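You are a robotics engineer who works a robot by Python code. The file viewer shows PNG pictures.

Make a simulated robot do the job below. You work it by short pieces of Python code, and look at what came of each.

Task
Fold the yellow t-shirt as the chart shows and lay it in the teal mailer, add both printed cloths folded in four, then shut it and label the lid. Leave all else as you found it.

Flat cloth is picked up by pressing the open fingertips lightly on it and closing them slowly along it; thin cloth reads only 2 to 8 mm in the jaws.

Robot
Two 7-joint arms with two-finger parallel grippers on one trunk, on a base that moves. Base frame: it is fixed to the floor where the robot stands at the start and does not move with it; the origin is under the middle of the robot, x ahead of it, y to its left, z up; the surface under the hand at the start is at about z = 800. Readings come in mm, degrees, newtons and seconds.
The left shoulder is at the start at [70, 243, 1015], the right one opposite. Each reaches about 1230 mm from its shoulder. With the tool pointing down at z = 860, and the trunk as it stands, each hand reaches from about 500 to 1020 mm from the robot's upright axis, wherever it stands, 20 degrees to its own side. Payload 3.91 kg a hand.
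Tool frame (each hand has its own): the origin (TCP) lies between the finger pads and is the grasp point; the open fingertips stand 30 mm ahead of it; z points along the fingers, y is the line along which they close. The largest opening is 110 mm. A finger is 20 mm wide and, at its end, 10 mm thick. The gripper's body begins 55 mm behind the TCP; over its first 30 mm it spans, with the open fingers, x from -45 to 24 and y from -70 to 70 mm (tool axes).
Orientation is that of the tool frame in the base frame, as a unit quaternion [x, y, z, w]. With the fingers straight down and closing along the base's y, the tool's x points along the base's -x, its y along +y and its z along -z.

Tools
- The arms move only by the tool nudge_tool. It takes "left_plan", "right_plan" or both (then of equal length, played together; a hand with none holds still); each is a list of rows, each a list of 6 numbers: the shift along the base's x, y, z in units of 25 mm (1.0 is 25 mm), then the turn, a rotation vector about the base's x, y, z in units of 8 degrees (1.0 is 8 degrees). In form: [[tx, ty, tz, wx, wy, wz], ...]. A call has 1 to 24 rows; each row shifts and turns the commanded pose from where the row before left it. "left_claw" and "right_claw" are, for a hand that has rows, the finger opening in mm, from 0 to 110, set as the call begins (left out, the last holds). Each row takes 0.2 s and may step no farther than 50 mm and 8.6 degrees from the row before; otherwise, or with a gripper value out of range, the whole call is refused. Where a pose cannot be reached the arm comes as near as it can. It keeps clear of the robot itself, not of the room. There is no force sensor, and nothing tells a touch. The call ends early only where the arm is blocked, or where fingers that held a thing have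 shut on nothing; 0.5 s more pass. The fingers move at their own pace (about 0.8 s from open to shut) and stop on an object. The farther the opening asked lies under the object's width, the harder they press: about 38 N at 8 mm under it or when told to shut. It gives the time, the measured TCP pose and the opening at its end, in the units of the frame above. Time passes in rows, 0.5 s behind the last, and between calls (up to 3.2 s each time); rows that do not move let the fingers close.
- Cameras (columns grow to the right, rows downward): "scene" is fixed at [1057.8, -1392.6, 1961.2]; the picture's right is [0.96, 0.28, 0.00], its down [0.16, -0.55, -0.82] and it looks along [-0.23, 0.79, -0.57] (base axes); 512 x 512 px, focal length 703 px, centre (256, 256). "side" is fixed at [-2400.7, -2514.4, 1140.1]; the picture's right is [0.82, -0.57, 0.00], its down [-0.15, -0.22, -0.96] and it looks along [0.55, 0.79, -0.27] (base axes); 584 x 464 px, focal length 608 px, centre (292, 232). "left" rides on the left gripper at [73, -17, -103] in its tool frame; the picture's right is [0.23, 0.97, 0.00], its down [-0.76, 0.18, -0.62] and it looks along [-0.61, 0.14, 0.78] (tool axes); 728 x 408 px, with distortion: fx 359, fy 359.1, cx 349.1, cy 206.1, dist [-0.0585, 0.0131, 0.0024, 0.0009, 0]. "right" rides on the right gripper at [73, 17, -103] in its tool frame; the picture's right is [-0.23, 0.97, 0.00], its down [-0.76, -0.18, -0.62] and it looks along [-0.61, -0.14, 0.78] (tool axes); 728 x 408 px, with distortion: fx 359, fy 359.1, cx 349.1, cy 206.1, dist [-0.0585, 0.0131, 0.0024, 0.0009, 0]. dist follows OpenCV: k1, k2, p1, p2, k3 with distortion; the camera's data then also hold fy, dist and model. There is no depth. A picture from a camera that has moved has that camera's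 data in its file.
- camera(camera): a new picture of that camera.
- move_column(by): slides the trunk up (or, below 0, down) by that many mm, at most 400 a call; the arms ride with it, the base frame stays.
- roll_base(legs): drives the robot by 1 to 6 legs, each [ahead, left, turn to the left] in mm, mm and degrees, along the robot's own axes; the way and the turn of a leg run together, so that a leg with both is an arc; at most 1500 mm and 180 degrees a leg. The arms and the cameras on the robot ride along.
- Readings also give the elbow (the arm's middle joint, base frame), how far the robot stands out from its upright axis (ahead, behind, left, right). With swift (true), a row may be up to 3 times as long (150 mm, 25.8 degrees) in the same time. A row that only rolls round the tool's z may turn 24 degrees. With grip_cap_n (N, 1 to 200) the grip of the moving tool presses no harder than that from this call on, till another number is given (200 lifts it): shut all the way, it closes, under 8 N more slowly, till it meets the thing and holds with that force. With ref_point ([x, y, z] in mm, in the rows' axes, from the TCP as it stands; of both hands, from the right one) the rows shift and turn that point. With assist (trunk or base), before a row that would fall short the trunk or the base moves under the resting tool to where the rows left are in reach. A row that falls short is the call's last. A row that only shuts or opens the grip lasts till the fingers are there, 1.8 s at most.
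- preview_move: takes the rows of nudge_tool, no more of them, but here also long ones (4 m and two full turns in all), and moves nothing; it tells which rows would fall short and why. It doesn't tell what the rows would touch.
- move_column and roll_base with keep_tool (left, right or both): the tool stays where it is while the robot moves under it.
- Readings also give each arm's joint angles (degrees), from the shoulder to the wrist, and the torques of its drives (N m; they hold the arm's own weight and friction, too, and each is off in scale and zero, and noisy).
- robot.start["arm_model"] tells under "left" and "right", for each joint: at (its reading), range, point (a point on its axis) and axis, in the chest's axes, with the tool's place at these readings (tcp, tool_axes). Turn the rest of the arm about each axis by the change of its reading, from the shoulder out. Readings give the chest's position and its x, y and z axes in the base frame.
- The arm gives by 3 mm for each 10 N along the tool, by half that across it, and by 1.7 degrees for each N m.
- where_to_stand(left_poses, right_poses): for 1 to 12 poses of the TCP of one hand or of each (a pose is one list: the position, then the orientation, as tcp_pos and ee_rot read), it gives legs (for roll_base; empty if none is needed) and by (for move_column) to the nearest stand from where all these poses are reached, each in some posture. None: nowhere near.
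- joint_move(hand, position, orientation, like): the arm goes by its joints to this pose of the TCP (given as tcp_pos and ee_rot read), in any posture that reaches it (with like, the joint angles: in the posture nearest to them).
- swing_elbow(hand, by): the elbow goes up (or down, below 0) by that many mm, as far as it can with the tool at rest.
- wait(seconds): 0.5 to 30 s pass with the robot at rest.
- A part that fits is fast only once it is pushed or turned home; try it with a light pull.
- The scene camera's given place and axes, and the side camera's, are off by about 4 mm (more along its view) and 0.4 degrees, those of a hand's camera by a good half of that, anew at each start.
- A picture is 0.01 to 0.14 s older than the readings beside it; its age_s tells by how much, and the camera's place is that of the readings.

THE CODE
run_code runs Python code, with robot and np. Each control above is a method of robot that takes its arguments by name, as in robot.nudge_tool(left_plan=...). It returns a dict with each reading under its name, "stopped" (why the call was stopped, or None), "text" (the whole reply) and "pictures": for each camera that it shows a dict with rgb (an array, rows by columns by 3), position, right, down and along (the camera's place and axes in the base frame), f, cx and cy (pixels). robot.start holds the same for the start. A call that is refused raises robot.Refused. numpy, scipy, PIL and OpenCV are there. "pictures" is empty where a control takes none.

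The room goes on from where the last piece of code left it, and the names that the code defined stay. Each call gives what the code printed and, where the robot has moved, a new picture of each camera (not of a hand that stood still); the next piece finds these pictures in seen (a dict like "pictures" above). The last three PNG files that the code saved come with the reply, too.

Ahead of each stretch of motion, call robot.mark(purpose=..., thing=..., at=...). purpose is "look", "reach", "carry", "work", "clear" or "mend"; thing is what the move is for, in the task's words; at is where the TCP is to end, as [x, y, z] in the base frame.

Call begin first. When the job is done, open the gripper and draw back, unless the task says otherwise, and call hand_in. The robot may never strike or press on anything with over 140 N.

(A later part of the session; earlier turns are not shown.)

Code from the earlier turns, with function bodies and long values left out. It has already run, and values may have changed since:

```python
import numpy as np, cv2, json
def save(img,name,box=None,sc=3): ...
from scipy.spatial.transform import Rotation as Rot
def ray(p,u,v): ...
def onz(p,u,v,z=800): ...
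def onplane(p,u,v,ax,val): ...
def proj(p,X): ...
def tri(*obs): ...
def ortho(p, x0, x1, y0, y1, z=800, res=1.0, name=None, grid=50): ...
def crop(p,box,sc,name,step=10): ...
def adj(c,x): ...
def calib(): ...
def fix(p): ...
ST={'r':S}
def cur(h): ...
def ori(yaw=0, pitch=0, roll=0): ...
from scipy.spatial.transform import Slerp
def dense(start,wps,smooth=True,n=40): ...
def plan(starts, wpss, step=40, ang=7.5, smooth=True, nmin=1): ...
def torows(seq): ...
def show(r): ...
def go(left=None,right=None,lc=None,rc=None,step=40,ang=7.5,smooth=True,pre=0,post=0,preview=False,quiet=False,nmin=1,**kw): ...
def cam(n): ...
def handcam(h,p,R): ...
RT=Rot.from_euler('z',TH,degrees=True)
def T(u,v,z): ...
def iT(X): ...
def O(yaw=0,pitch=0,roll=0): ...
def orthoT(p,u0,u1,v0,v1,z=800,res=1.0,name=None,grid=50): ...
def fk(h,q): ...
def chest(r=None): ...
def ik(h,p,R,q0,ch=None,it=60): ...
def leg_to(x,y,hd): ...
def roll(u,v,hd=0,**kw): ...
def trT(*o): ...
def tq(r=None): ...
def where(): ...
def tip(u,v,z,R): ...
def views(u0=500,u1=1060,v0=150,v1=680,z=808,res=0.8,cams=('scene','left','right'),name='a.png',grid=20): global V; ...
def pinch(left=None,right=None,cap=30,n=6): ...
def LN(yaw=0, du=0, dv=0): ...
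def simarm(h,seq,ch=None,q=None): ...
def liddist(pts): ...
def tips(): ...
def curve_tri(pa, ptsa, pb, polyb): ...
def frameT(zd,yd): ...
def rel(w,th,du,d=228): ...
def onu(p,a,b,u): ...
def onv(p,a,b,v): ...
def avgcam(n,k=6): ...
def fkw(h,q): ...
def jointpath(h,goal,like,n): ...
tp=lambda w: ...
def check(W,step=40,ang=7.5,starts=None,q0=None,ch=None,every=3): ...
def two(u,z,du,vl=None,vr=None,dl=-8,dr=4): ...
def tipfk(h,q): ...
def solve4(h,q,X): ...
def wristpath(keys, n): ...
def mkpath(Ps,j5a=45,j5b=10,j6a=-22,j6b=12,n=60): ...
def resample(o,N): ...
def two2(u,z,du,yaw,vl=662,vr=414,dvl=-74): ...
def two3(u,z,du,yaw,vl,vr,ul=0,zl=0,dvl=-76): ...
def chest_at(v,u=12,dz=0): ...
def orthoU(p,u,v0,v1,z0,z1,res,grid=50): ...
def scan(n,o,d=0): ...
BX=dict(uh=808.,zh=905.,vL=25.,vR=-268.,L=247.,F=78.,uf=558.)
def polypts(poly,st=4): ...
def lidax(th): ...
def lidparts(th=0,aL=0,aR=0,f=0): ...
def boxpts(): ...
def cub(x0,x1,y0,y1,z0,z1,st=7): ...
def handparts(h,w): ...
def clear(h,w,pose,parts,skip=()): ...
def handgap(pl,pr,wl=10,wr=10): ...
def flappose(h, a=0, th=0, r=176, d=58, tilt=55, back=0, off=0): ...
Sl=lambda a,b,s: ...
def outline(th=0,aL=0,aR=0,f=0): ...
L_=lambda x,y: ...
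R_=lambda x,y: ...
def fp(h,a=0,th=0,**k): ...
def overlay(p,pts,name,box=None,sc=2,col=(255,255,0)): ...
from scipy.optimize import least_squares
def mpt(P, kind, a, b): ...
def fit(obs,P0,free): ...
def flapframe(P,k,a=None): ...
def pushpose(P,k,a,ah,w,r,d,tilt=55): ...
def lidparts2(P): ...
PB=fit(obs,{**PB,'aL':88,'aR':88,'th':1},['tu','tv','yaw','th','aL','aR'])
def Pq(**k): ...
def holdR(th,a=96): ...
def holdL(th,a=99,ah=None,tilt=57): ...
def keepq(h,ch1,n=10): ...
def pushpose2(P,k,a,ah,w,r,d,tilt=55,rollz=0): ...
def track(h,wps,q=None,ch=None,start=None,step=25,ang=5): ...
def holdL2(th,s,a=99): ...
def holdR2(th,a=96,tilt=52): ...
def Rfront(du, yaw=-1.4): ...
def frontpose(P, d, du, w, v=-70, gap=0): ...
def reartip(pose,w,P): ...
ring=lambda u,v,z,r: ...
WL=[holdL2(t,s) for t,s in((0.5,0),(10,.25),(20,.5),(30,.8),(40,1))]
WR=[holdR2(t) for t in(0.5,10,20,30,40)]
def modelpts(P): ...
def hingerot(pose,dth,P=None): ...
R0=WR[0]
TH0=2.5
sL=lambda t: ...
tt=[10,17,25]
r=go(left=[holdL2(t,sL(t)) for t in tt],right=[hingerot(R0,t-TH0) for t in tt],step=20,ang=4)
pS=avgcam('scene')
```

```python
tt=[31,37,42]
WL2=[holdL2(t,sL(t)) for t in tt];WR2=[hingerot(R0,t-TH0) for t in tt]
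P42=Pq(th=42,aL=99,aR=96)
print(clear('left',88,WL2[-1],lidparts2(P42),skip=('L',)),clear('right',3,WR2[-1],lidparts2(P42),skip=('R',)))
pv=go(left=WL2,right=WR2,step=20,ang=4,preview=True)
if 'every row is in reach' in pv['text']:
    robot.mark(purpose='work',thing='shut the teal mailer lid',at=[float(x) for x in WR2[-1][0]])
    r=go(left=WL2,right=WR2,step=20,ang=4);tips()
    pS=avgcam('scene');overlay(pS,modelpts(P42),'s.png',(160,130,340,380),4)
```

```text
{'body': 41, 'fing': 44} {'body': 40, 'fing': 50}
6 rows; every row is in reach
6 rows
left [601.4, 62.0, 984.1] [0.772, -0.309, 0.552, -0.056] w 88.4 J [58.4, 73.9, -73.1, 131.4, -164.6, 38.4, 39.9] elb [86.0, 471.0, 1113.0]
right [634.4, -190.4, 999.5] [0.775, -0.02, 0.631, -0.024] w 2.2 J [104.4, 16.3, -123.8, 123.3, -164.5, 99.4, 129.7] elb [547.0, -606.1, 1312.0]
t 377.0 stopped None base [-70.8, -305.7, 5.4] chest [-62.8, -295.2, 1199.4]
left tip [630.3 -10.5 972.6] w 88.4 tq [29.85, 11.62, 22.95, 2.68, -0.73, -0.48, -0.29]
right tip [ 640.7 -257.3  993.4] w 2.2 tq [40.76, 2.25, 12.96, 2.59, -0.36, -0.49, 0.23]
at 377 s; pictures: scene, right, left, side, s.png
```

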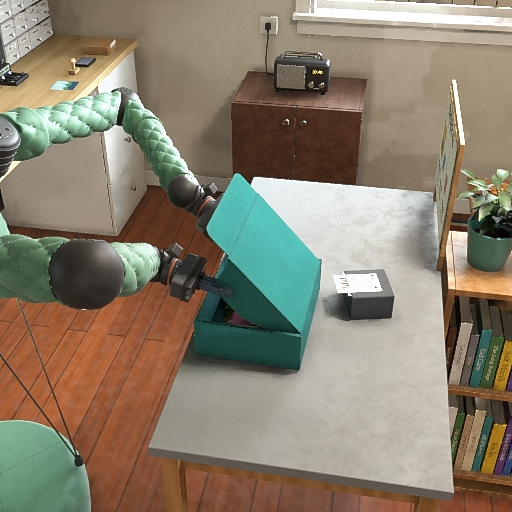

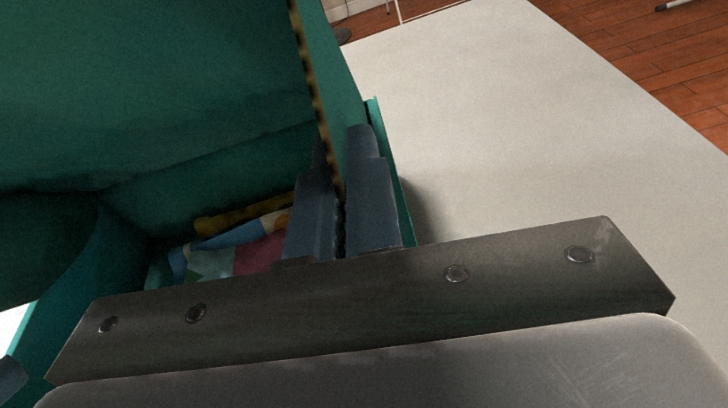

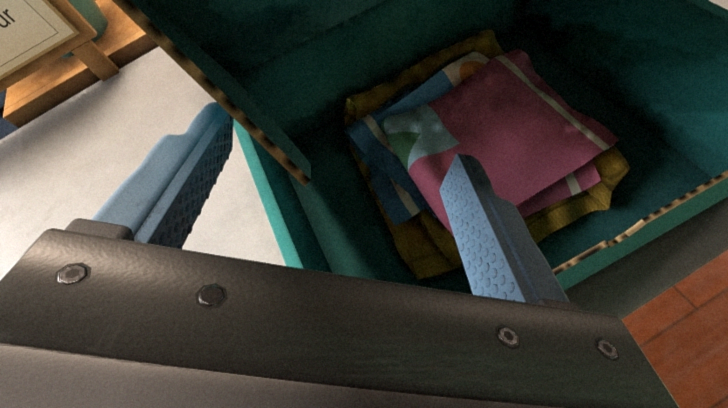

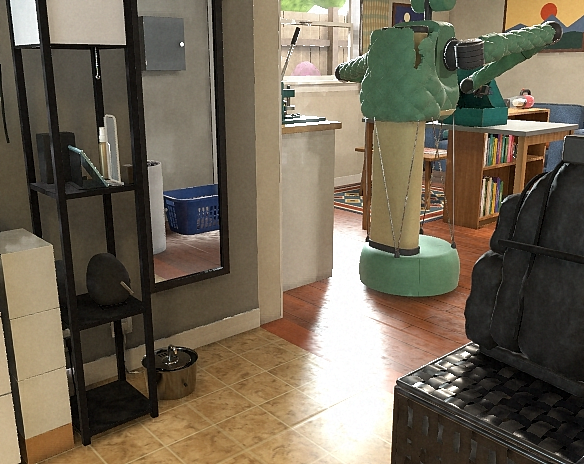

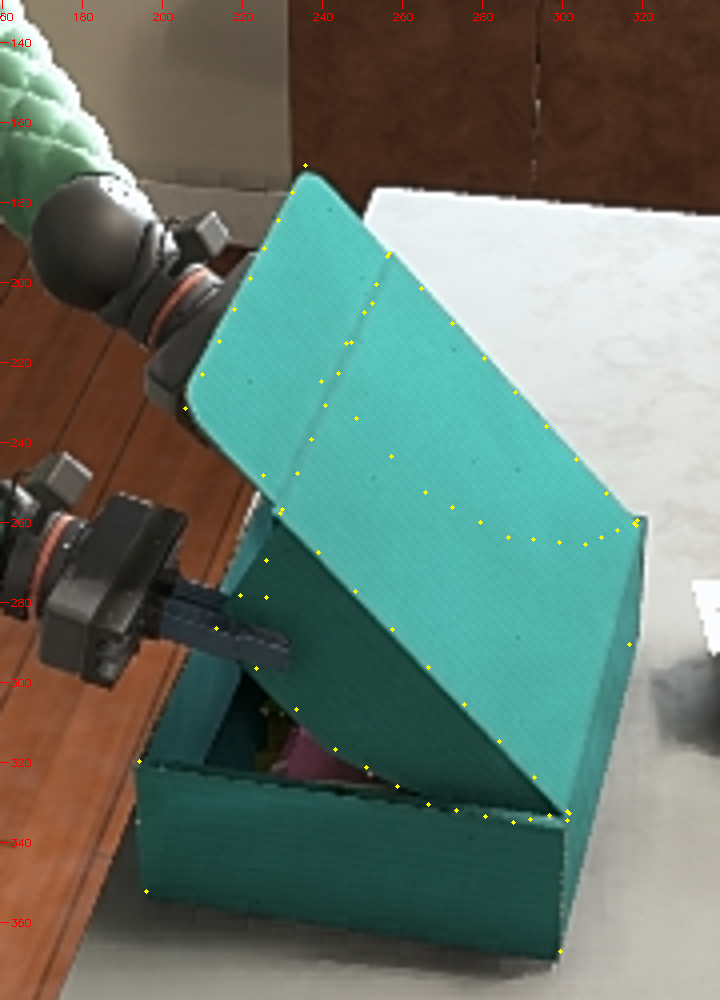

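```python
pl,Rl=cur('left');tl=iT(pl+30*Rl.as_matrix()[:,2]);zl=iT(pl+Rl.as_matrix()[:,2])-iT(pl);print(tl,zl)
Pf=lambda f,th=42:Pq(th=th,aL=92,aR=96,f=f)
F0=frontpose(Pf(0),55,0,100,gap=0);t0=iT(F0[0]+30*F0[1].as_matrix()[:,2]);print('F0 tip',t0)
sl=Slerp([0,1],Rot.concatenate([Rl,F0[1]]));print('turn',np.degrees((F0[1]*Rl.inv()).magnitude()))
WLo=[tip(*(tl+[-18,35,4]),sl(0.03)),tip(*(tl+[-35,105,35]),sl(0.2)),tip(605,125,1110,sl(0.55)),tip(635,60,1178,sl(0.85)),tip(t0[0]+6,-45,1172,sl(1)),tip(*(t0+[4,0,10]),F0[1])]
e,mar,q,seq=track('left',WLo,step=40,ang=7.5);print(e,mar.round(0),q.round(0),len(seq))
parts=lidparts2(Pq(th=42,aL=94,aR=96))
for po in plan({'left':cur('left')},{'left':WLo},15,4)['left']: print(iT(po[0]+30*po[1].as_matrix()[:,2]).round(0),clear('left',100,po,parts))
go(left=WLo,preview=True);
```

```text
[630.3 -10.5 972.6] [ 0.9 -0.3 -0.4]
F0 tip [ 664.6  -67.4 1130. ]
turn 78.04730300936528
0.23955701223221992 [ 75.  62.  70.  13.   0.   8. 133.] [ 93.  46. -76. 101. -85. 105. -35.] 15
[630. -10. 973.] {'body': 39, 'fing': 1}
[623.   3. 973.] {'body': 47, 'fing': 8}
[616.  15. 975.] {'body': 50, 'fing': 21}
[611.  28. 977.] {'body': 54, 'fing': 33}
[606.  43. 980.] {'body': 58, 'fing': 43}
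[602.  58. 985.] {'body': 64, 'fing': 38}
[599.  72. 991.] {'body': 71, 'fing': 38}
[596.  84. 998.] {'body': 76, 'fing': 43}
[ 595.   93. 1006.] {'body': 79, 'fing': 50}
[ 595.   99. 1015.] {'body': 79, 'fing': 56}
[ 596.  105. 1026.] {'body': 80, 'fing': 62}
[ 597.  110. 1039.] {'body': 82, 'fing': 71}
[ 598.  115. 1054.] {'body': 87, 'fing': 80}
[ 599.  119. 1069.] {'body': 94, 'fing': 89}
[ 601.  122. 1083.] {'body': 102, 'fing': 97}
[ 603.  124. 1097.] {'body': 107, 'fing': 95}
[ 605.  125. 1109.] {'body': 109, 'fing': 92}
[ 607.  123. 1120.] {'body': 111, 'fing': 87}
[ 611.  118. 1133.] {'body': 111, 'fing': 78}
[ 615.  110. 1145.] {'body': 111, 'fing': 68}
[ 619.  100. 1157.] {'body': 112, 'fing': 58}
[ 624.   88. 1167.] {'body': 114, 'fing': 49}
[ 629.   76. 1174.] {'body': 115, 'fing': 42}
[ 633.   65. 1178.] {'body': 116, 'fing': 37}
[ 638.   54. 1178.] {'body': 115, 'fing': 32}
[ 644.   41. 1178.] {'body': 113, 'fing': 29}
[ 650.   27. 1177.] {'body': 112, 'fing': 27}
[ 656.   12. 1177.] {'body': 111, 'fing': 28}
[ 662.   -3. 1176.] {'body': 111, 'fing': 30}
[ 667.  -17. 1175.] {'body': 111, 'fing': 32}
[ 670.  -30. 1174.] {'body': 112, 'fing': 34}
[ 671.  -42. 1172.] {'body': 113, 'fing': 35}
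[ 670.  -51. 1168.] {'body': 109, 'fing': 31}
[ 669.  -60. 1156.] {'body': 97, 'fing': 22}
[ 669.  -67. 1140.] {'body': 81, 'fing': 11}
14 rows; every row is in reach
at 377 s; pictures: scene, side
```

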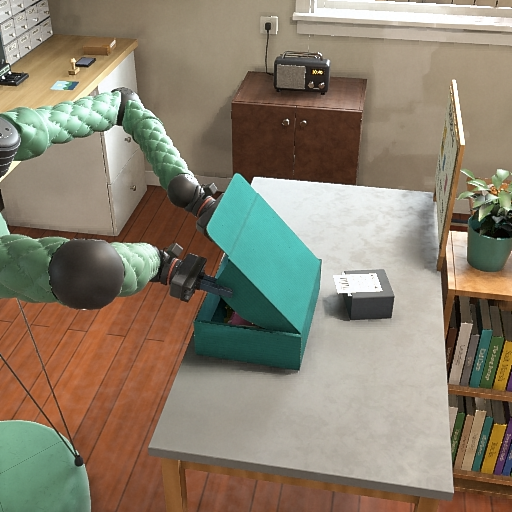

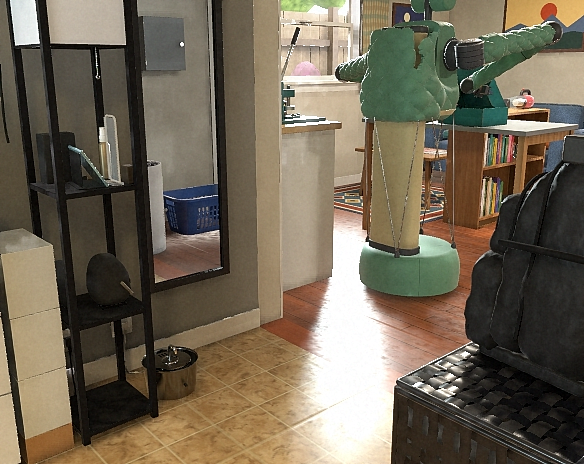

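```python
def duf(th,f,w=100): # finger lean that keeps the far fingertip ~3 mm off the lid
    P=Pf(f,th)
    for du in np.arange(45,-40,-0.5):
        if min(g for _,g in reartip(frontpose(P,55,du,w),w,P))>=3: return du
for w in(100,80): print(w,[(th,f,duf(th,f,w)) for th,f in((42,60),(42,80),(42,90),(42,100),(42,107),(60,107),(72,107),(76,107))])
for w in(100,80):
    path=[frontpose(Pf(f),55,min(5,duf(42,107,w)*f/107+5*(1-f/107)),w) for f in(0,15,30,45,60,75,90,100,107)]+[frontpose(Pf(107,t),55,duf(t,107,w),w) for t in(50,58,66,72,76)]
    e,mar,q2,seq=track('left',WLo[:-1]+path,step=30,ang=6);print(w,e,mar.round(0),q2.round(0))
    o=simarm('left',seq);print(np.array([x[0] for x in o])[12::3].round(0))
```

```text
100 [(42, 60, np.float64(45.0)), (42, 80, np.float64(45.0)), (42, 90, np.float64(45.0)), (42, 100, np.float64(45.0)), (42, 107, np.float64(45.0)), (60, 107, np.float64(45.0)), (72, 107, np.float64(45.0)), (76, 107, np.float64(45.0))]
80 [(42, 60, np.float64(45.0)), (42, 80, np.float64(45.0)), (42, 90, np.float64(45.0)), (42, 100, np.float64(45.0)), (42, 107, np.float64(45.0)), (60, 107, np.float64(45.0)), (72, 107, np.float64(45.0)), (76, 107, np.float64(45.0))]
100 0.10935666867047227 [ 75.  62.  61.  11.   0.   9. 133.] [  75.   60.  -86.  133. -146.   76.  -12.]
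[[  92.   64.  -71.  109.  -84.   96.  -38.]
 [  94.   52.  -74.  102.  -84.  104.  -37.]
 [  93.   47.  -76.  105.  -89.  102.  -34.]
 [  88.   49.  -79.  109.  -93.   97.  -32.]
 [  86.   52.  -79.  116. -106.   89.  -29.]
 [  84.   57.  -80.  126. -124.   82.  -21.]
 [  79.   60.  -83.  133. -139.   78.  -15.]]
80 0.10935666867047227 [ 75.  62.  61.  10.   0.   9. 133.] [  74.   60.  -86.  133. -147.   76.  -12.]
[[  92.   63.  -71.  109.  -84.   96.  -38.]
 [  94.   51.  -74.  102.  -84.  104.  -37.]
 [  93.   48.  -76.  106.  -88.  102.  -33.]
 [  88.   50.  -79.  111.  -92.   97.  -31.]
 [  86.   53.  -79.  117. -106.   89.  -28.]
 [  84.   57.  -80.  127. -125.   82.  -21.]
 [  78.   60.  -83.  133. -140.   78.  -14.]]
at 377 s; pictures: none, as the robot has not moved
```

```python
def duf(th,f,w=100,g0=3,d=55,P=None):
    P=P or Pf(f,th)
    for du in np.arange(-40,60,0.25):
        if min(g for _,g in reartip(frontpose(P,d,du,w),w,P))>=g0: return float(du)
for w in(100,80,70):
    print(w,[(th,f,duf(th,f,w)) for th,f in((42,60),(42,80),(42,90),(42,100),(42,107),(60,107),(72,107),(76,107))])
    path=[frontpose(Pf(f),55,duf(42,107,w)*f/107+5*(1-f/107),w) for f in(0,15,30,45,60,75,90,100,107)]+[frontpose(Pf(107,t),55,duf(t,107,w),w) for t in(50,58,66,72,76)]
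    e,mar,q2,seq=track('left',WLo[:-1]+path,step=30,ang=6);print(w,e,mar.round(0),q2.round(0))
    o=simarm('left',seq);print(np.array([x[0] for x in o])[12::3].round(0))
```

```text
100 [(42, 60, -17.0), (42, 80, -12.0), (42, 90, -11.25), (42, 100, -11.75), (42, 107, -12.75), (60, 107, 5.25), (72, 107, 17.25), (76, 107, 21.25)]
100 0.10935666867047227 [ 75.  62.  63.  13.   0.   9. 133.] [  78.   56.  -84.  122. -117.   82.  -24.]
[[  92.   64.  -71.  109.  -84.   95.  -38.]
 [  94.   52.  -74.  102.  -84.  104.  -37.]
 [  93.   47.  -76.  104.  -88.  103.  -34.]
 [  88.   47.  -79.  103.  -83.  104.  -33.]
 [  85.   49.  -81.  107.  -90.   98.  -33.]
 [  80.   54.  -83.  119. -109.   85.  -26.]]
80 [(42, 60, -8.0), (42, 80, -1.0), (42, 90, 0.25), (42, 100, -0.25), (42, 107, -1.75), (60, 107, 16.25), (72, 107, 28.25), (76, 107, 32.25)]
80 0.10935666867047227 [ 75.  62.  62.  13.   0.   8. 133.] [  76.   58.  -85.  128. -130.   78.  -18.]
[[  91.   65.  -71.  109.  -84.   95.  -37.]
 [  94.   52.  -74.  103.  -84.  104.  -37.]
 [  93.   47.  -76.  104.  -87.  103.  -34.]
 [  88.   49.  -78.  109.  -88.  100.  -31.]
 [  85.   52.  -80.  115.  -99.   92.  -30.]
 [  79.   57.  -84.  126. -121.   81.  -21.]]
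70 [(42, 60, -1.0), (42, 80, 8.75), (42, 90, 10.5), (42, 100, 9.5), (42, 107, 7.5), (60, 107, 25.5), (72, 107, 37.5), (76, 107, 41.5)]
70 0.10935666867047227 [ 75.  62.  61.  12.   0.   8. 133.] [  74.   60.  -86.  132. -143.   76.  -13.]
[[  91.   65.  -71.  109.  -84.   95.  -37.]
 [  94.   53.  -74.  103.  -84.  104.  -37.]
 [  93.   47.  -76.  104.  -86.  104.  -34.]
 [  88.   51.  -78.  113.  -93.   97.  -30.]
 [  84.   54.  -80.  120. -107.   88.  -26.]
 [  77.   59.  -84.  130. -132.   79.  -17.]]
at 377 s; pictures: none, as the robot has not moved
```

```python
F0=frontpose(Pf(0),53,3,88,gap=0);t0=iT(F0[0]+30*F0[1].as_matrix()[:,2])
sl=Slerp([0,1],Rot.concatenate([Rl,F0[1]]))
WLo=[tip(*(tl+[-18,35,4]),sl(0.03)),tip(*(tl+[-35,98,38]),sl(0.2)),tip(607,112,1110,sl(0.55)),tip(635,55,1176,sl(0.85)),tip(t0[0]+6,-45,1168,sl(1)),tip(*(t0+[4,0,8]),F0[1])]
print(min(clear('left',88,po,parts)['fing'] for po in plan({'left':cur('left')},{'left':WLo},15,4)['left'][3:-2]))
robot.mark(purpose='reach',thing='front flap of the teal mailer lid',at=[float(x) for x in WLo[-1][0]])
r=go(left=WLo,step=[25,40,45,45,40,25]);tips()
pS=avgcam('scene');overlay(pS,modelpts(Pq(th=42,aL=92,aR=96)),'s.png',(160,130,340,380),4)
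```

```text
23
15 rows
left [666.4, 0.9, 1168.4] [0.732, -0.68, 0.018, -0.017] w 88.4 J [96.6, 48.0, -80.2, 105.1, -84.6, 101.1, -33.6] elb [321.0, 361.0, 1250.0]
right [634.1, -190.5, 999.0] [0.775, -0.019, 0.631, -0.026] w 2.2 J [104.6, 16.2, -123.7, 123.6, -164.5, 99.6, 129.7] elb [547.0, -605.0, 1312.0]
t 380.5 stopped None base [-70.8, -305.7, 5.4] chest [-60.2, -296.9, 1198.0]
left tip [ 664.4  -67.7 1138.4] w 88.4 tq [50.61, -2.08, 26.36, -2.45, -0.24, -0.04, -0.31]
right tip [ 640.4 -257.2  992.9] w 2.2 tq [42.25, 2.85, 13.49, 1.76, -0.43, -0.41, 0.21]
at 380 s; pictures: scene, left, side, s.png
```

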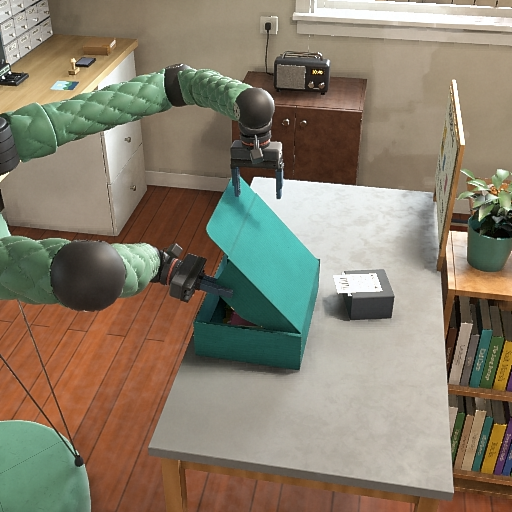

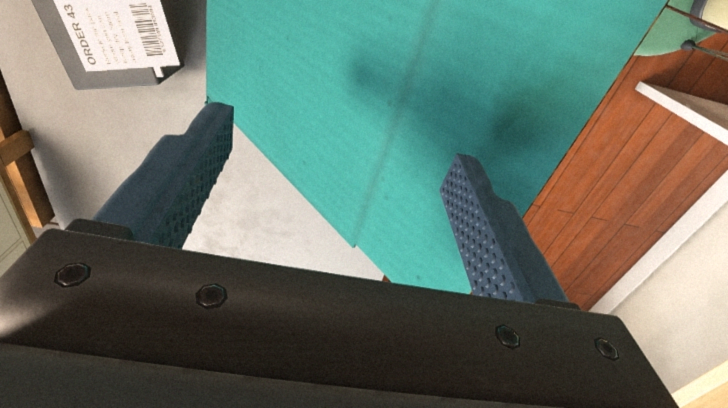

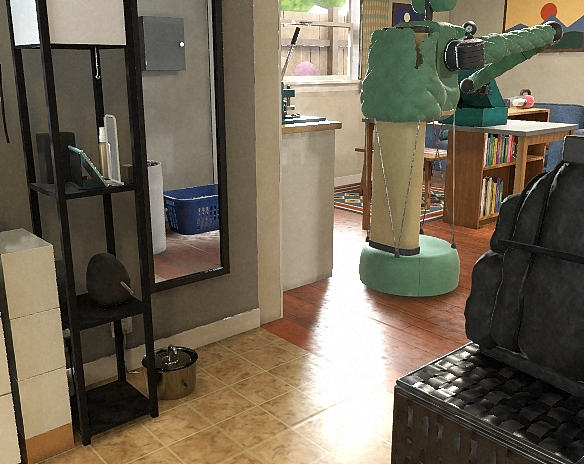

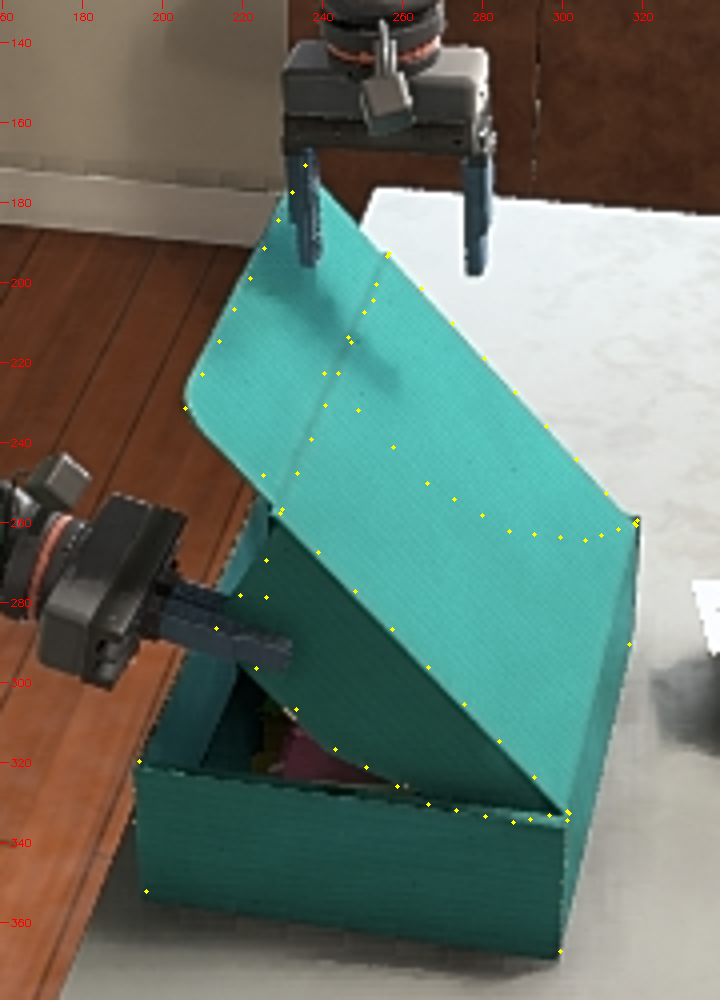

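```python
pL=avgcam('left',4);Pc=Pq(th=42,aL=92,aR=96)
overlay(pL,modelpts(Pc),'l.png',(0,0,728,320),2)
crop(pL,(0,0,240,130),5,'lab.png',20)
```

```text
lab.png box (0, 0, 240, 130) scale 5
at 380 s; pictures: l.png, lab.png
```

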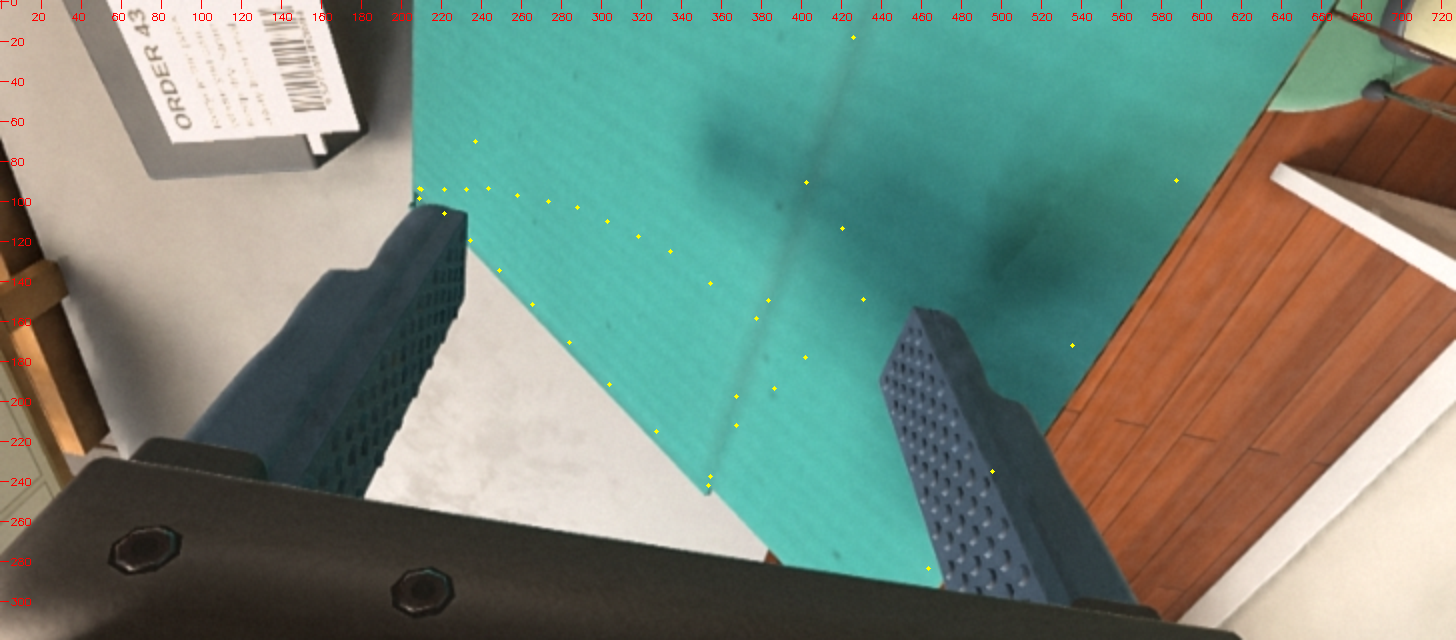

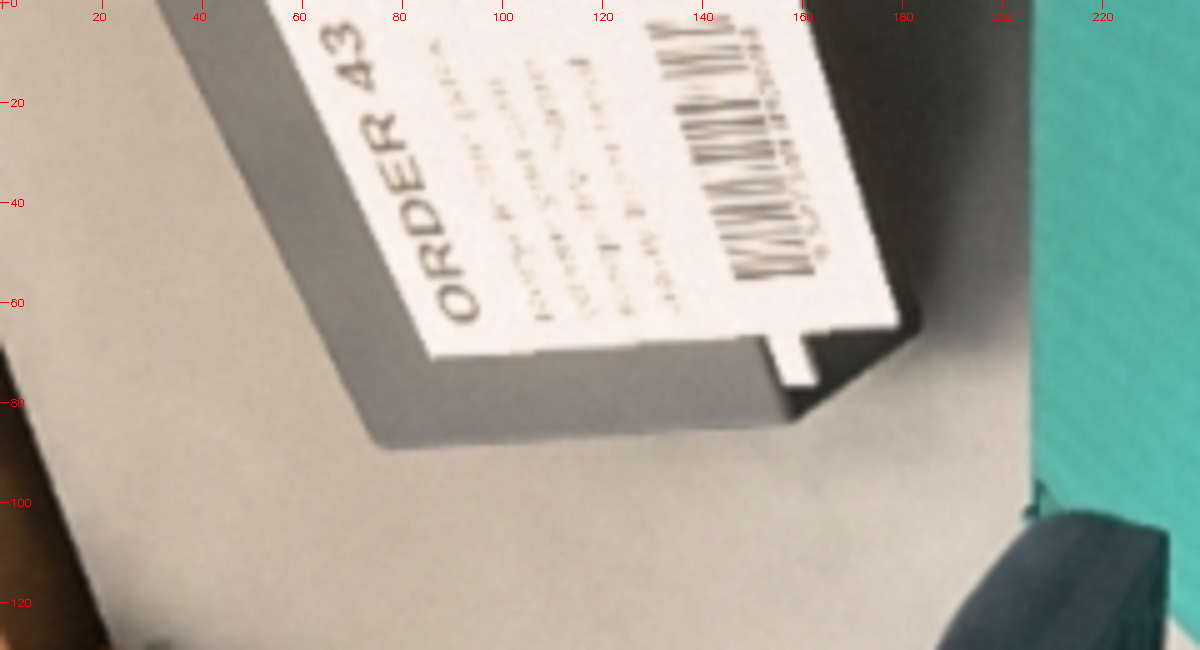

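```python
pLab1=pL
duE=duf(42,107,88,d=53);print(duE)
WF=[frontpose(Pf(f),53,3+(duE-3)*f/107,88) for f in(0,15,30,45,60,75,90)]
print([reartip(p,88,Pf(0))[0] for p in WF])
robot.mark(purpose='work',thing='fold the front flap of the teal mailer lid',at=[float(x) for x in WF[-1][0]])
r=go(left=WF,step=12,ang=4);tips()
pS=avgcam('scene');overlay(pS,modelpts(Pf(90)),'s.png',(160,130,340,380),4)
pL=avgcam('left',3);overlay(pL,modelpts(Pf(90)),'l.png',(0,0,728,320),2)
pR=avgcam('right',3);overlay(pR,modelpts(Pf(90)),'r.png',(0,0,728,408),1.5)
```

```text
-8.5
[(240, 76.2), (237, 60.6), (230, 45.9), (223, 29.4), (214, 15.0), (200, 7.6), (185, 3.5)]
9 rows
left [649.9, -0.6, 1080.9] [0.733, -0.677, -0.043, 0.047] w 88.8 J [90.7, 48.0, -82.3, 104.8, -81.8, 101.7, -33.1] elb [325.0, 361.0, 1209.0]
right [634.9, -190.1, 997.5] [0.779, -0.02, 0.626, -0.028] w 2.2 J [104.4, 16.4, -123.5, 123.5, -164.2, 99.1, 129.7] elb [547.0, -607.0, 1310.0]
t 382.8 stopped None base [-70.8, -305.7, 5.4] chest [-60.1, -297.2, 1198.0]
left tip [ 642.6  -67.3 1051.1] w 88.8 tq [49.47, -0.93, 23.17, -2.27, -0.72, -0.4, -0.24]
right tip [ 641.2 -256.8  991.1] w 2.2 tq [47.15, 2.09, 16.91, 1.87, -1.53, 0.53, -0.04]
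at 383 s; pictures: scene, left, side, s.png, l.png, r.png
```

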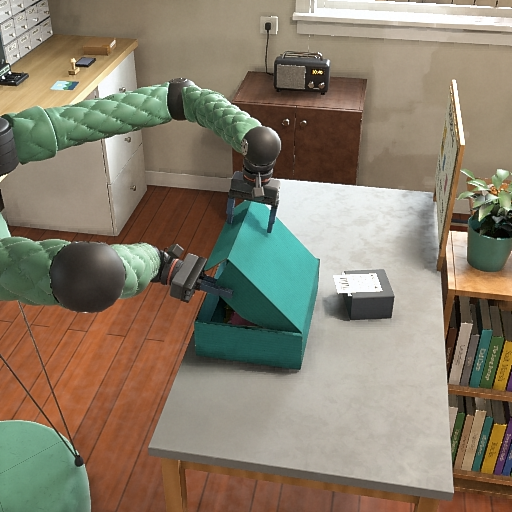

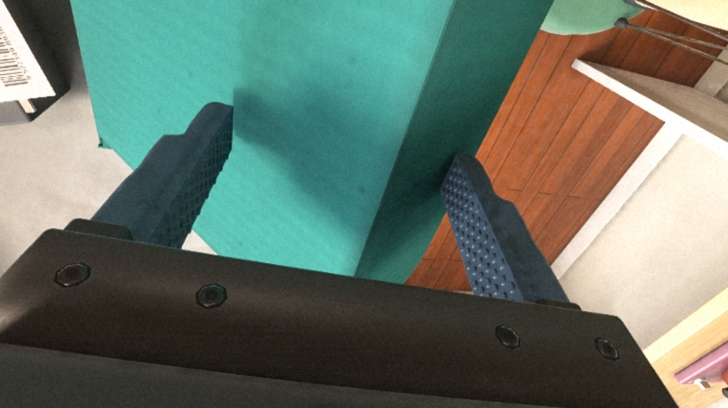

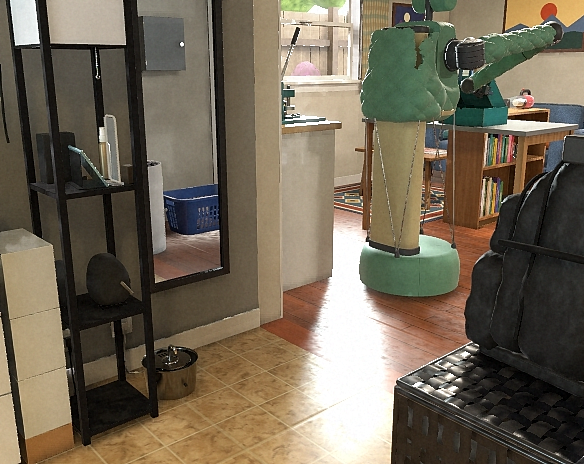

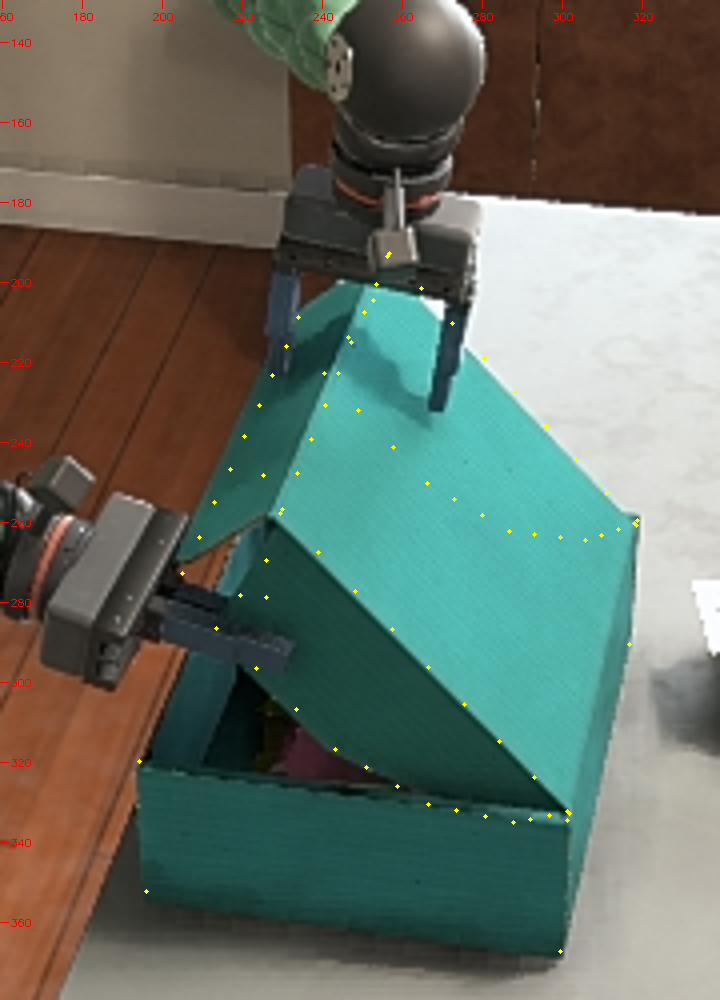

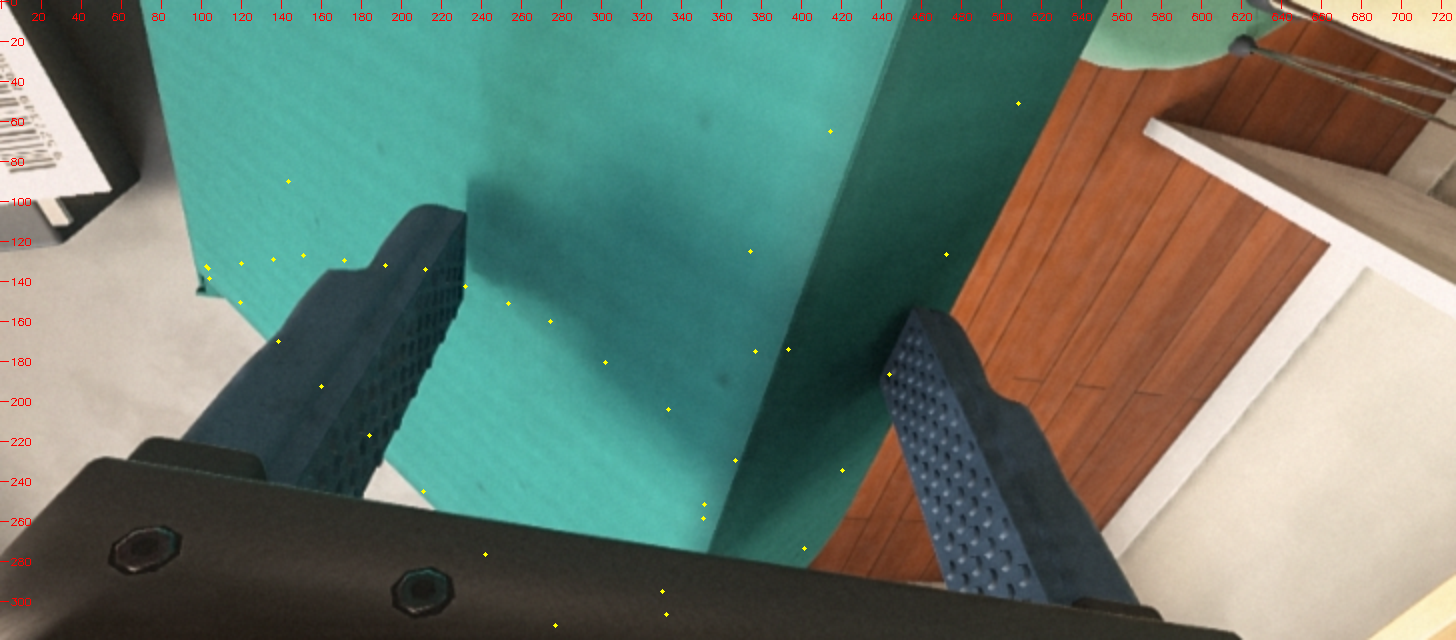

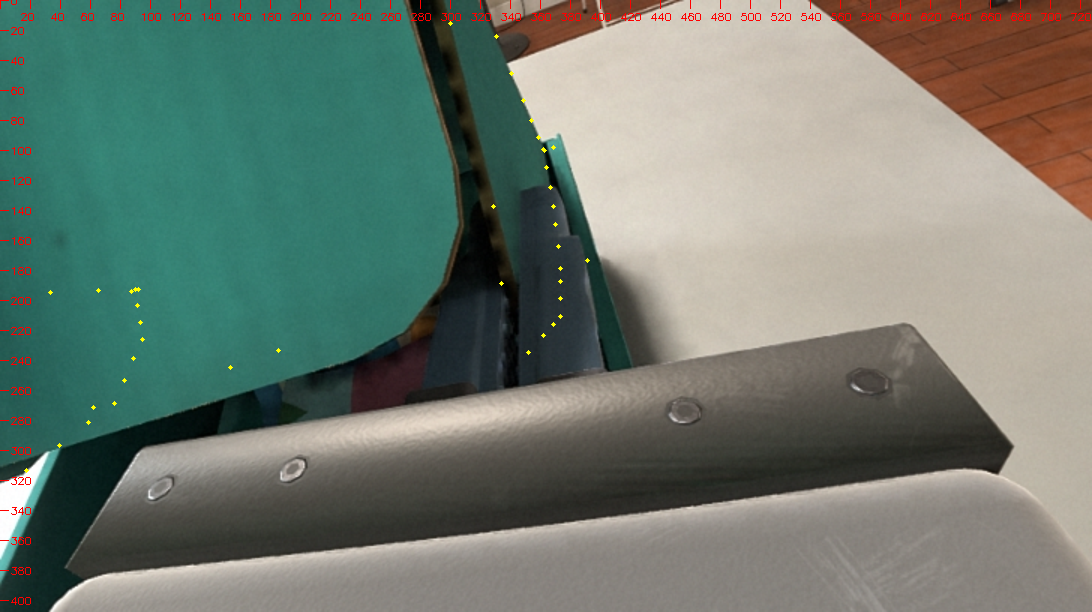

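```python
def edge_pts(p,a,b,n=7,hw=6,ch=None):
    # strongest colour edge across the segment a-b
    im=p['rgb'].astype(float);a=np.array(a,float);b=np.array(b,float);d=(b-a)/np.linalg.norm(b-a);nn=np.array([-d[1],d[0]]);out=[]
    from scipy.ndimage import map_coordinates
    s=np.arange(-hw,hw+.01,.25)
    for t in np.linspace(0,1,n):
        c=a+(b-a)*t;pr=0
        for k in range(-3,4):
            X=c+d*k+s[:,None]*nn;pr=pr+np.stack([map_coordinates(im[...,j],[X[:,1],X[:,0]],order=1,mode='nearest') for j in range(3)],1)
        g=np.linalg.norm(pr[4:]-pr[:-4],axis=1);i=g.argmax();w=np.maximum(0,g-0.7*g[i])*(np.abs(np.arange(len(g))-i)<8);out.append(c+nn*(s[2:-2]@w/w.sum()))
    return out
def fitX(obs,P0,free,bfree=()):
    B0=dict(BX)
    def res(x):
        P={**P0,**dict(zip(free,x))};BX.update(dict(zip(bfree,x[len(free):])));r=[]
        for p,px,m in obs:
            if isinstance(m,list):
                A,B=np.array([T(*mpt(P,*m[0])),T(*mpt(P,*m[1]))]);S=proj(p,np.linspace(A,B,41));i=min(np.linalg.norm(S-px,axis=1).argmin(),39);A,B=S[i],S[i+1]
                d=(B-A)/np.linalg.norm(B-A);e=np.array(px)-A;r.append((d[0]*e[1]-d[1]*e[0])*(1 if p['rgb'].shape[1]==512 else 0.4))
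            else: r+=list(proj(p,T(*mpt(P,*m)))[0]-np.array(px))
        return np.array(r)
    s=least_squares(res,[P0[k] for k in free]+[B0[k] for k in bfree],loss='soft_l1');P={**P0,**dict(zip(free,s.x))};Bn=dict(zip(bfree,s.x[len(free):]));BX.update(B0)
    print({k:round(float(v),1) for k,v in {**P,**Bn}.items()},'res',s.fun.round(1));return P,Bn
Fd=82
obs=[]
for q in edge_pts(pL,(450,12),(358,265),5): obs.append((pL,q,[('F',0,-170),('F',0,27)]))
for q in edge_pts(pL,(546,8),(484,135),4): obs.append((pL,q,[('F',Fd,-170),('F',Fd,27)]))
for q in edge_pts(pL,(74,6),(99,128),3): obs.append((pL,q,[('T',0,-200),('T',0,27)]))
for q in edge_pts(pL,(196,234),(213,251),2,4)+edge_pts(pL,(116,153),(129,166),2,4): obs.append((pL,q,[('T',0,27),('T',249,27)]))
for q in edge_pts(pR,(40,299),(225,243),4): obs.append((pR,q,[('F',Fd,-250),('F',Fd,-130)]))
obs+=[(pS,(227.5,258.3),('F',0,-266.5)),(pS,(301.3,332.8),('T',0,-266.5)),(pS,(318.7,258.3),('T',0,27))]
for Fd_ in(78,80,82,84):
    o2=[(p,q,[(k[0],Fd_ if (k[0]=='F' and k[1]>0) else k[1],k[2]) for k in m] if isinstance(m,list) else m) for p,q,m in obs]
    print(Fd_,end=' ');fitX(o2,Pf(88),['tu','tv','yaw','th','f'],['L'])
crop(pS,(180,290,330,380),8,'s.png',10)
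```

```text
78 {'tu': -1.0, 'tv': 5.6, 'yaw': -1.7, 'th': 43.6, 'aL': 92.0, 'aR': 96.0, 'f': 85.4, 'L': 253.5} res [ 0.2  0.1 -0.1 -0.2 -0.3  0.1  0.  -0.  -0.1  0.7  0.4  0.1  0.4  0.5 -0.1  0.  -0.9 -0.1  0.3  0.6  0.2 -1.2  2.  -0.5  1.6  2.3]
80 {'tu': -0.9, 'tv': 4.3, 'yaw': -1.6, 'th': 43.2, 'aL': 92.0, 'aR': 96.0, 'f': 86.6, 'L': 254.5} res [ 0.1  0.  -0.  -0.1 -0.2  0.   0.  -0.  -0.   0.6  0.4  0.1  0.2  0.2  0.1  0.1 -0.9 -0.1  0.3  0.6  0.5 -1.5  2.1 -0.2  1.6  2.5]
82 {'tu': -0.7, 'tv': 3.1, 'yaw': -1.5, 'th': 42.8, 'aL': 92.0, 'aR': 96.0, 'f': 87.6, 'L': 255.4} res [ 0.  -0.  -0.  -0.  -0.1 -0.  -0.   0.   0.   0.5  0.4  0.2  0.1 -0.   0.3  0.3 -0.8 -0.   0.3  0.5  0.9 -1.8  2.2  0.1  1.5  2.7]
84 {'tu': -0.6, 'tv': 1.9, 'yaw': -1.4, 'th': 42.4, 'aL': 92.0, 'aR': 96.0, 'f': 88.6, 'L': 256.3} res [-0.  -0.  -0.   0.   0.  -0.1 -0.   0.   0.1  0.5  0.4  0.2 -0.1 -0.2  0.5  0.4 -0.6  0.   0.3  0.5  1.2 -2.1  2.4  0.4  1.4  2.9]
s.png box (180, 290, 330, 380) scale 8
at 383 s; pictures: s.png
```

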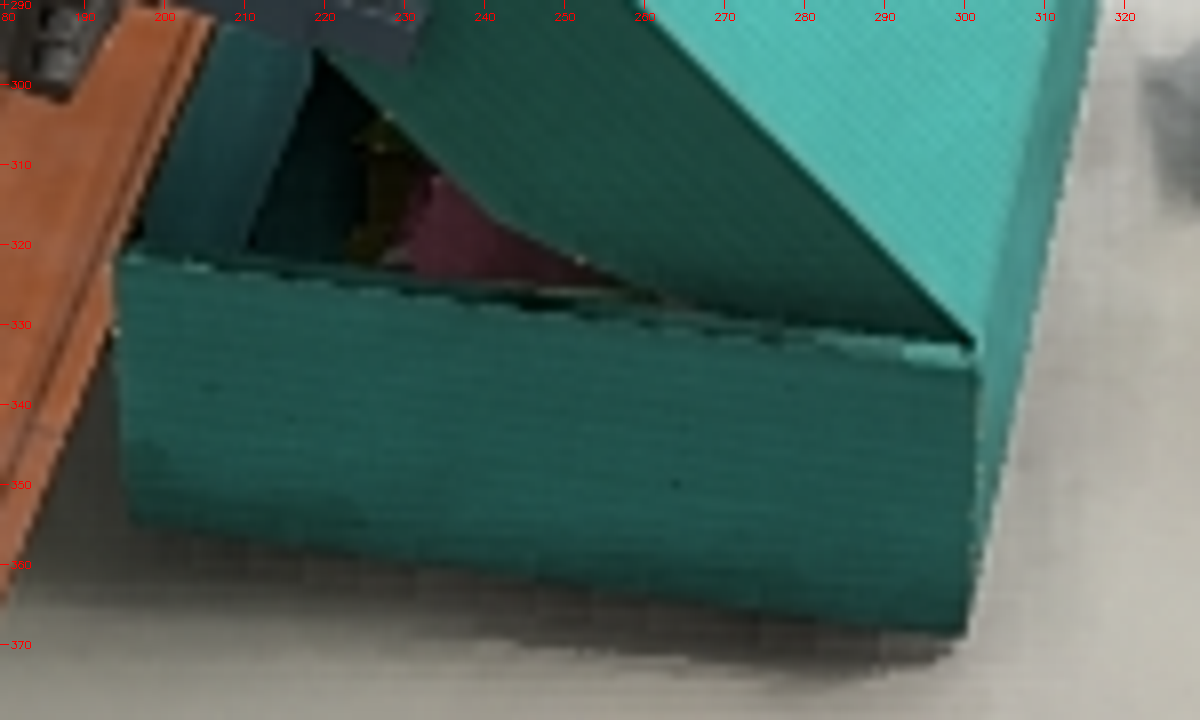

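```python
BX.update(L=254.5,F=80.);PB.update(tu=-0.9,tv=4.3,yaw=-1.6,th=43.2,aL=92,aR=96,f=86.6)
def corners(pose,w):
    p,R=pose;M=R.as_matrix();c=iT(p+30*M[:,2]);y=iT(p+M[:,1])-iT(p);y=y*np.sign(y[0]);return [c+y*k for k in(-w/2-10,-w/2,w/2,w/2+10)]
def rel(pose,w,P):
    C=corners(pose,w);O_=mpt(P,'F',0,-70);ed=mpt(P,'F',1,-70)-O_;Q={**P,'f':P['f']+90};nn=mpt(Q,'F',1,-70)-O_
    H=mpt(P,'T',0,-70);er=mpt(P,'T',1,-70)-H;en=mpt({**P,'th':P['th']+90},'T',1,-70)-H
    return 'near (d,gap)',[(round(float((c-O_)@ed),1),round(float(-(c-O_)@nn),1)) for c in C[:2]],'far (r,gap)',[(round(float((c-H)@er),1),round(float(-(c-H)@en),1)) for c in C[2:]]
print(rel(cur('left'),88.6,PB))
def tuck(P,d,w=88.6,g=0.5,v=-70):
    for du in np.arange(-40,60,0.1):
        po=frontpose(P,d,du,w,v,gap=-1.6)
        if min(x[1] for x in rel(po,w,P)[3])>=g: return po,du
for th,f in((43.2,87),(43.2,100),(43.2,108),(60,108),(68,108),(71,108),(73,108),(75,108)):
    P=Pq(th=th,f=f);po,du=tuck(P,56)
    print(th,f,'du',round(du,1),'corners',[c[[0,2]].round(0).tolist() for c in corners(po,88.6)],'edge',mpt(P,'F',80,-70)[[0,2]].round(1),'right',clear('right',3,cur('right'),lidparts2(Pq(f=f)),skip=('R',)))
print('wall inner',mpt(Pq(th=90),'F',0,-70))
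```

```text
('near (d,gap)', [(56.2, 7.2), (49.4, -0.1)], 'far (r,gap)', [(188.9, 7.0), (181.2, 13.4)])
43.2 87 du -7.2 corners [[584.0, 1054.0], [594.0, 1052.0], [682.0, 1041.0], [692.0, 1040.0]] edge [ 575.5 1036.9] right {'body': 2, 'fing': 18}
43.2 100 du -7.9 corners [[593.0, 1045.0], [603.0, 1044.0], [691.0, 1032.0], [701.0, 1030.0]] edge [ 588.7 1024.5] right {'body': 18, 'fing': 9}
43.2 108 du -9.4 corners [[600.0, 1041.0], [610.0, 1039.0], [697.0, 1025.0], [707.0, 1023.0]] edge [ 598.1 1018.4] right {'body': 28, 'fing': 5}
60 108 du 7.4 corners [[569.0, 974.0], [579.0, 975.0], [667.0, 987.0], [677.0, 988.0]] edge [573.8 952. ] right {'body': 28, 'fing': 5}
68 108 du 15.4 corners [[561.0, 940.0], [571.0, 942.0], [656.0, 966.0], [666.0, 969.0]] edge [569.3 918.5] right {'body': 28, 'fing': 5}
71 108 du 18.4 corners [[560.0, 927.0], [569.0, 930.0], [653.0, 958.0], [663.0, 961.0]] edge [568.8 905.9] right {'body': 28, 'fing': 5}
73 108 du 20.4 corners [[559.0, 918.0], [568.0, 921.0], [651.0, 952.0], [661.0, 956.0]] edge [568.9 897.4] right {'body': 28, 'fing': 5}
75 108 du 22.4 corners [[559.0, 909.0], [568.0, 913.0], [650.0, 947.0], [659.0, 951.0]] edge [569.2 889. ] right {'body': 28, 'fing': 5}
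wall inner [556.3 -62.2 903. ]
at 383 s; pictures: none, as the robot has not moved
```

```python
def jacT(h,q,pt=None):
    c,M=chest();t,A,pts,axs=fk(h,np.array(q));pts=pts@M.T+c;axs=axs@M.T;t=M@t+c if pt is None else pt
    return np.cross(axs,(t-pts)/1000),axs
RTm=RT.as_matrix()
for h,dq in(('right',np.array([47.15,2.09,16.91,1.87,-1.53,0.53,-0.04])-np.array([42.25,2.85,13.49,1.76,-0.43,-0.41,0.21])),):
    Jv,Jw=jacT(h,ST['r'][h+'_joint angles']);Wt=np.array([.4,.4,.5,.5,3,3,3])
    F=np.linalg.lstsq(Jv*Wt[:,None],-dq*Wt,rcond=None)[0];print(h,'force on hand (table axes)',RTm.T@F,'res',(Jv@-F-dq).round(2))
ts=[]
for i in range(8):
    rr=robot.camera(camera='right');ts.append([rr.get('left_joint torques'),rr.get('right_joint torques')])
print(np.mean(np.array(ts,float),0).round(2),np.std(np.array(ts,float),0).round(2))
crop(avgcam('scene',8),(200,190,300,290),10,'s.png',10)
```

```text
right force on hand (table axes) [ 2.2  0.2 -8.2] res [-0.1  0.9  0.1  0.3 -0.  -0.   0.2]
[nan nan] [nan nan]
s.png box (200, 190, 300, 290) scale 10
at 383 s; pictures: s.png
```

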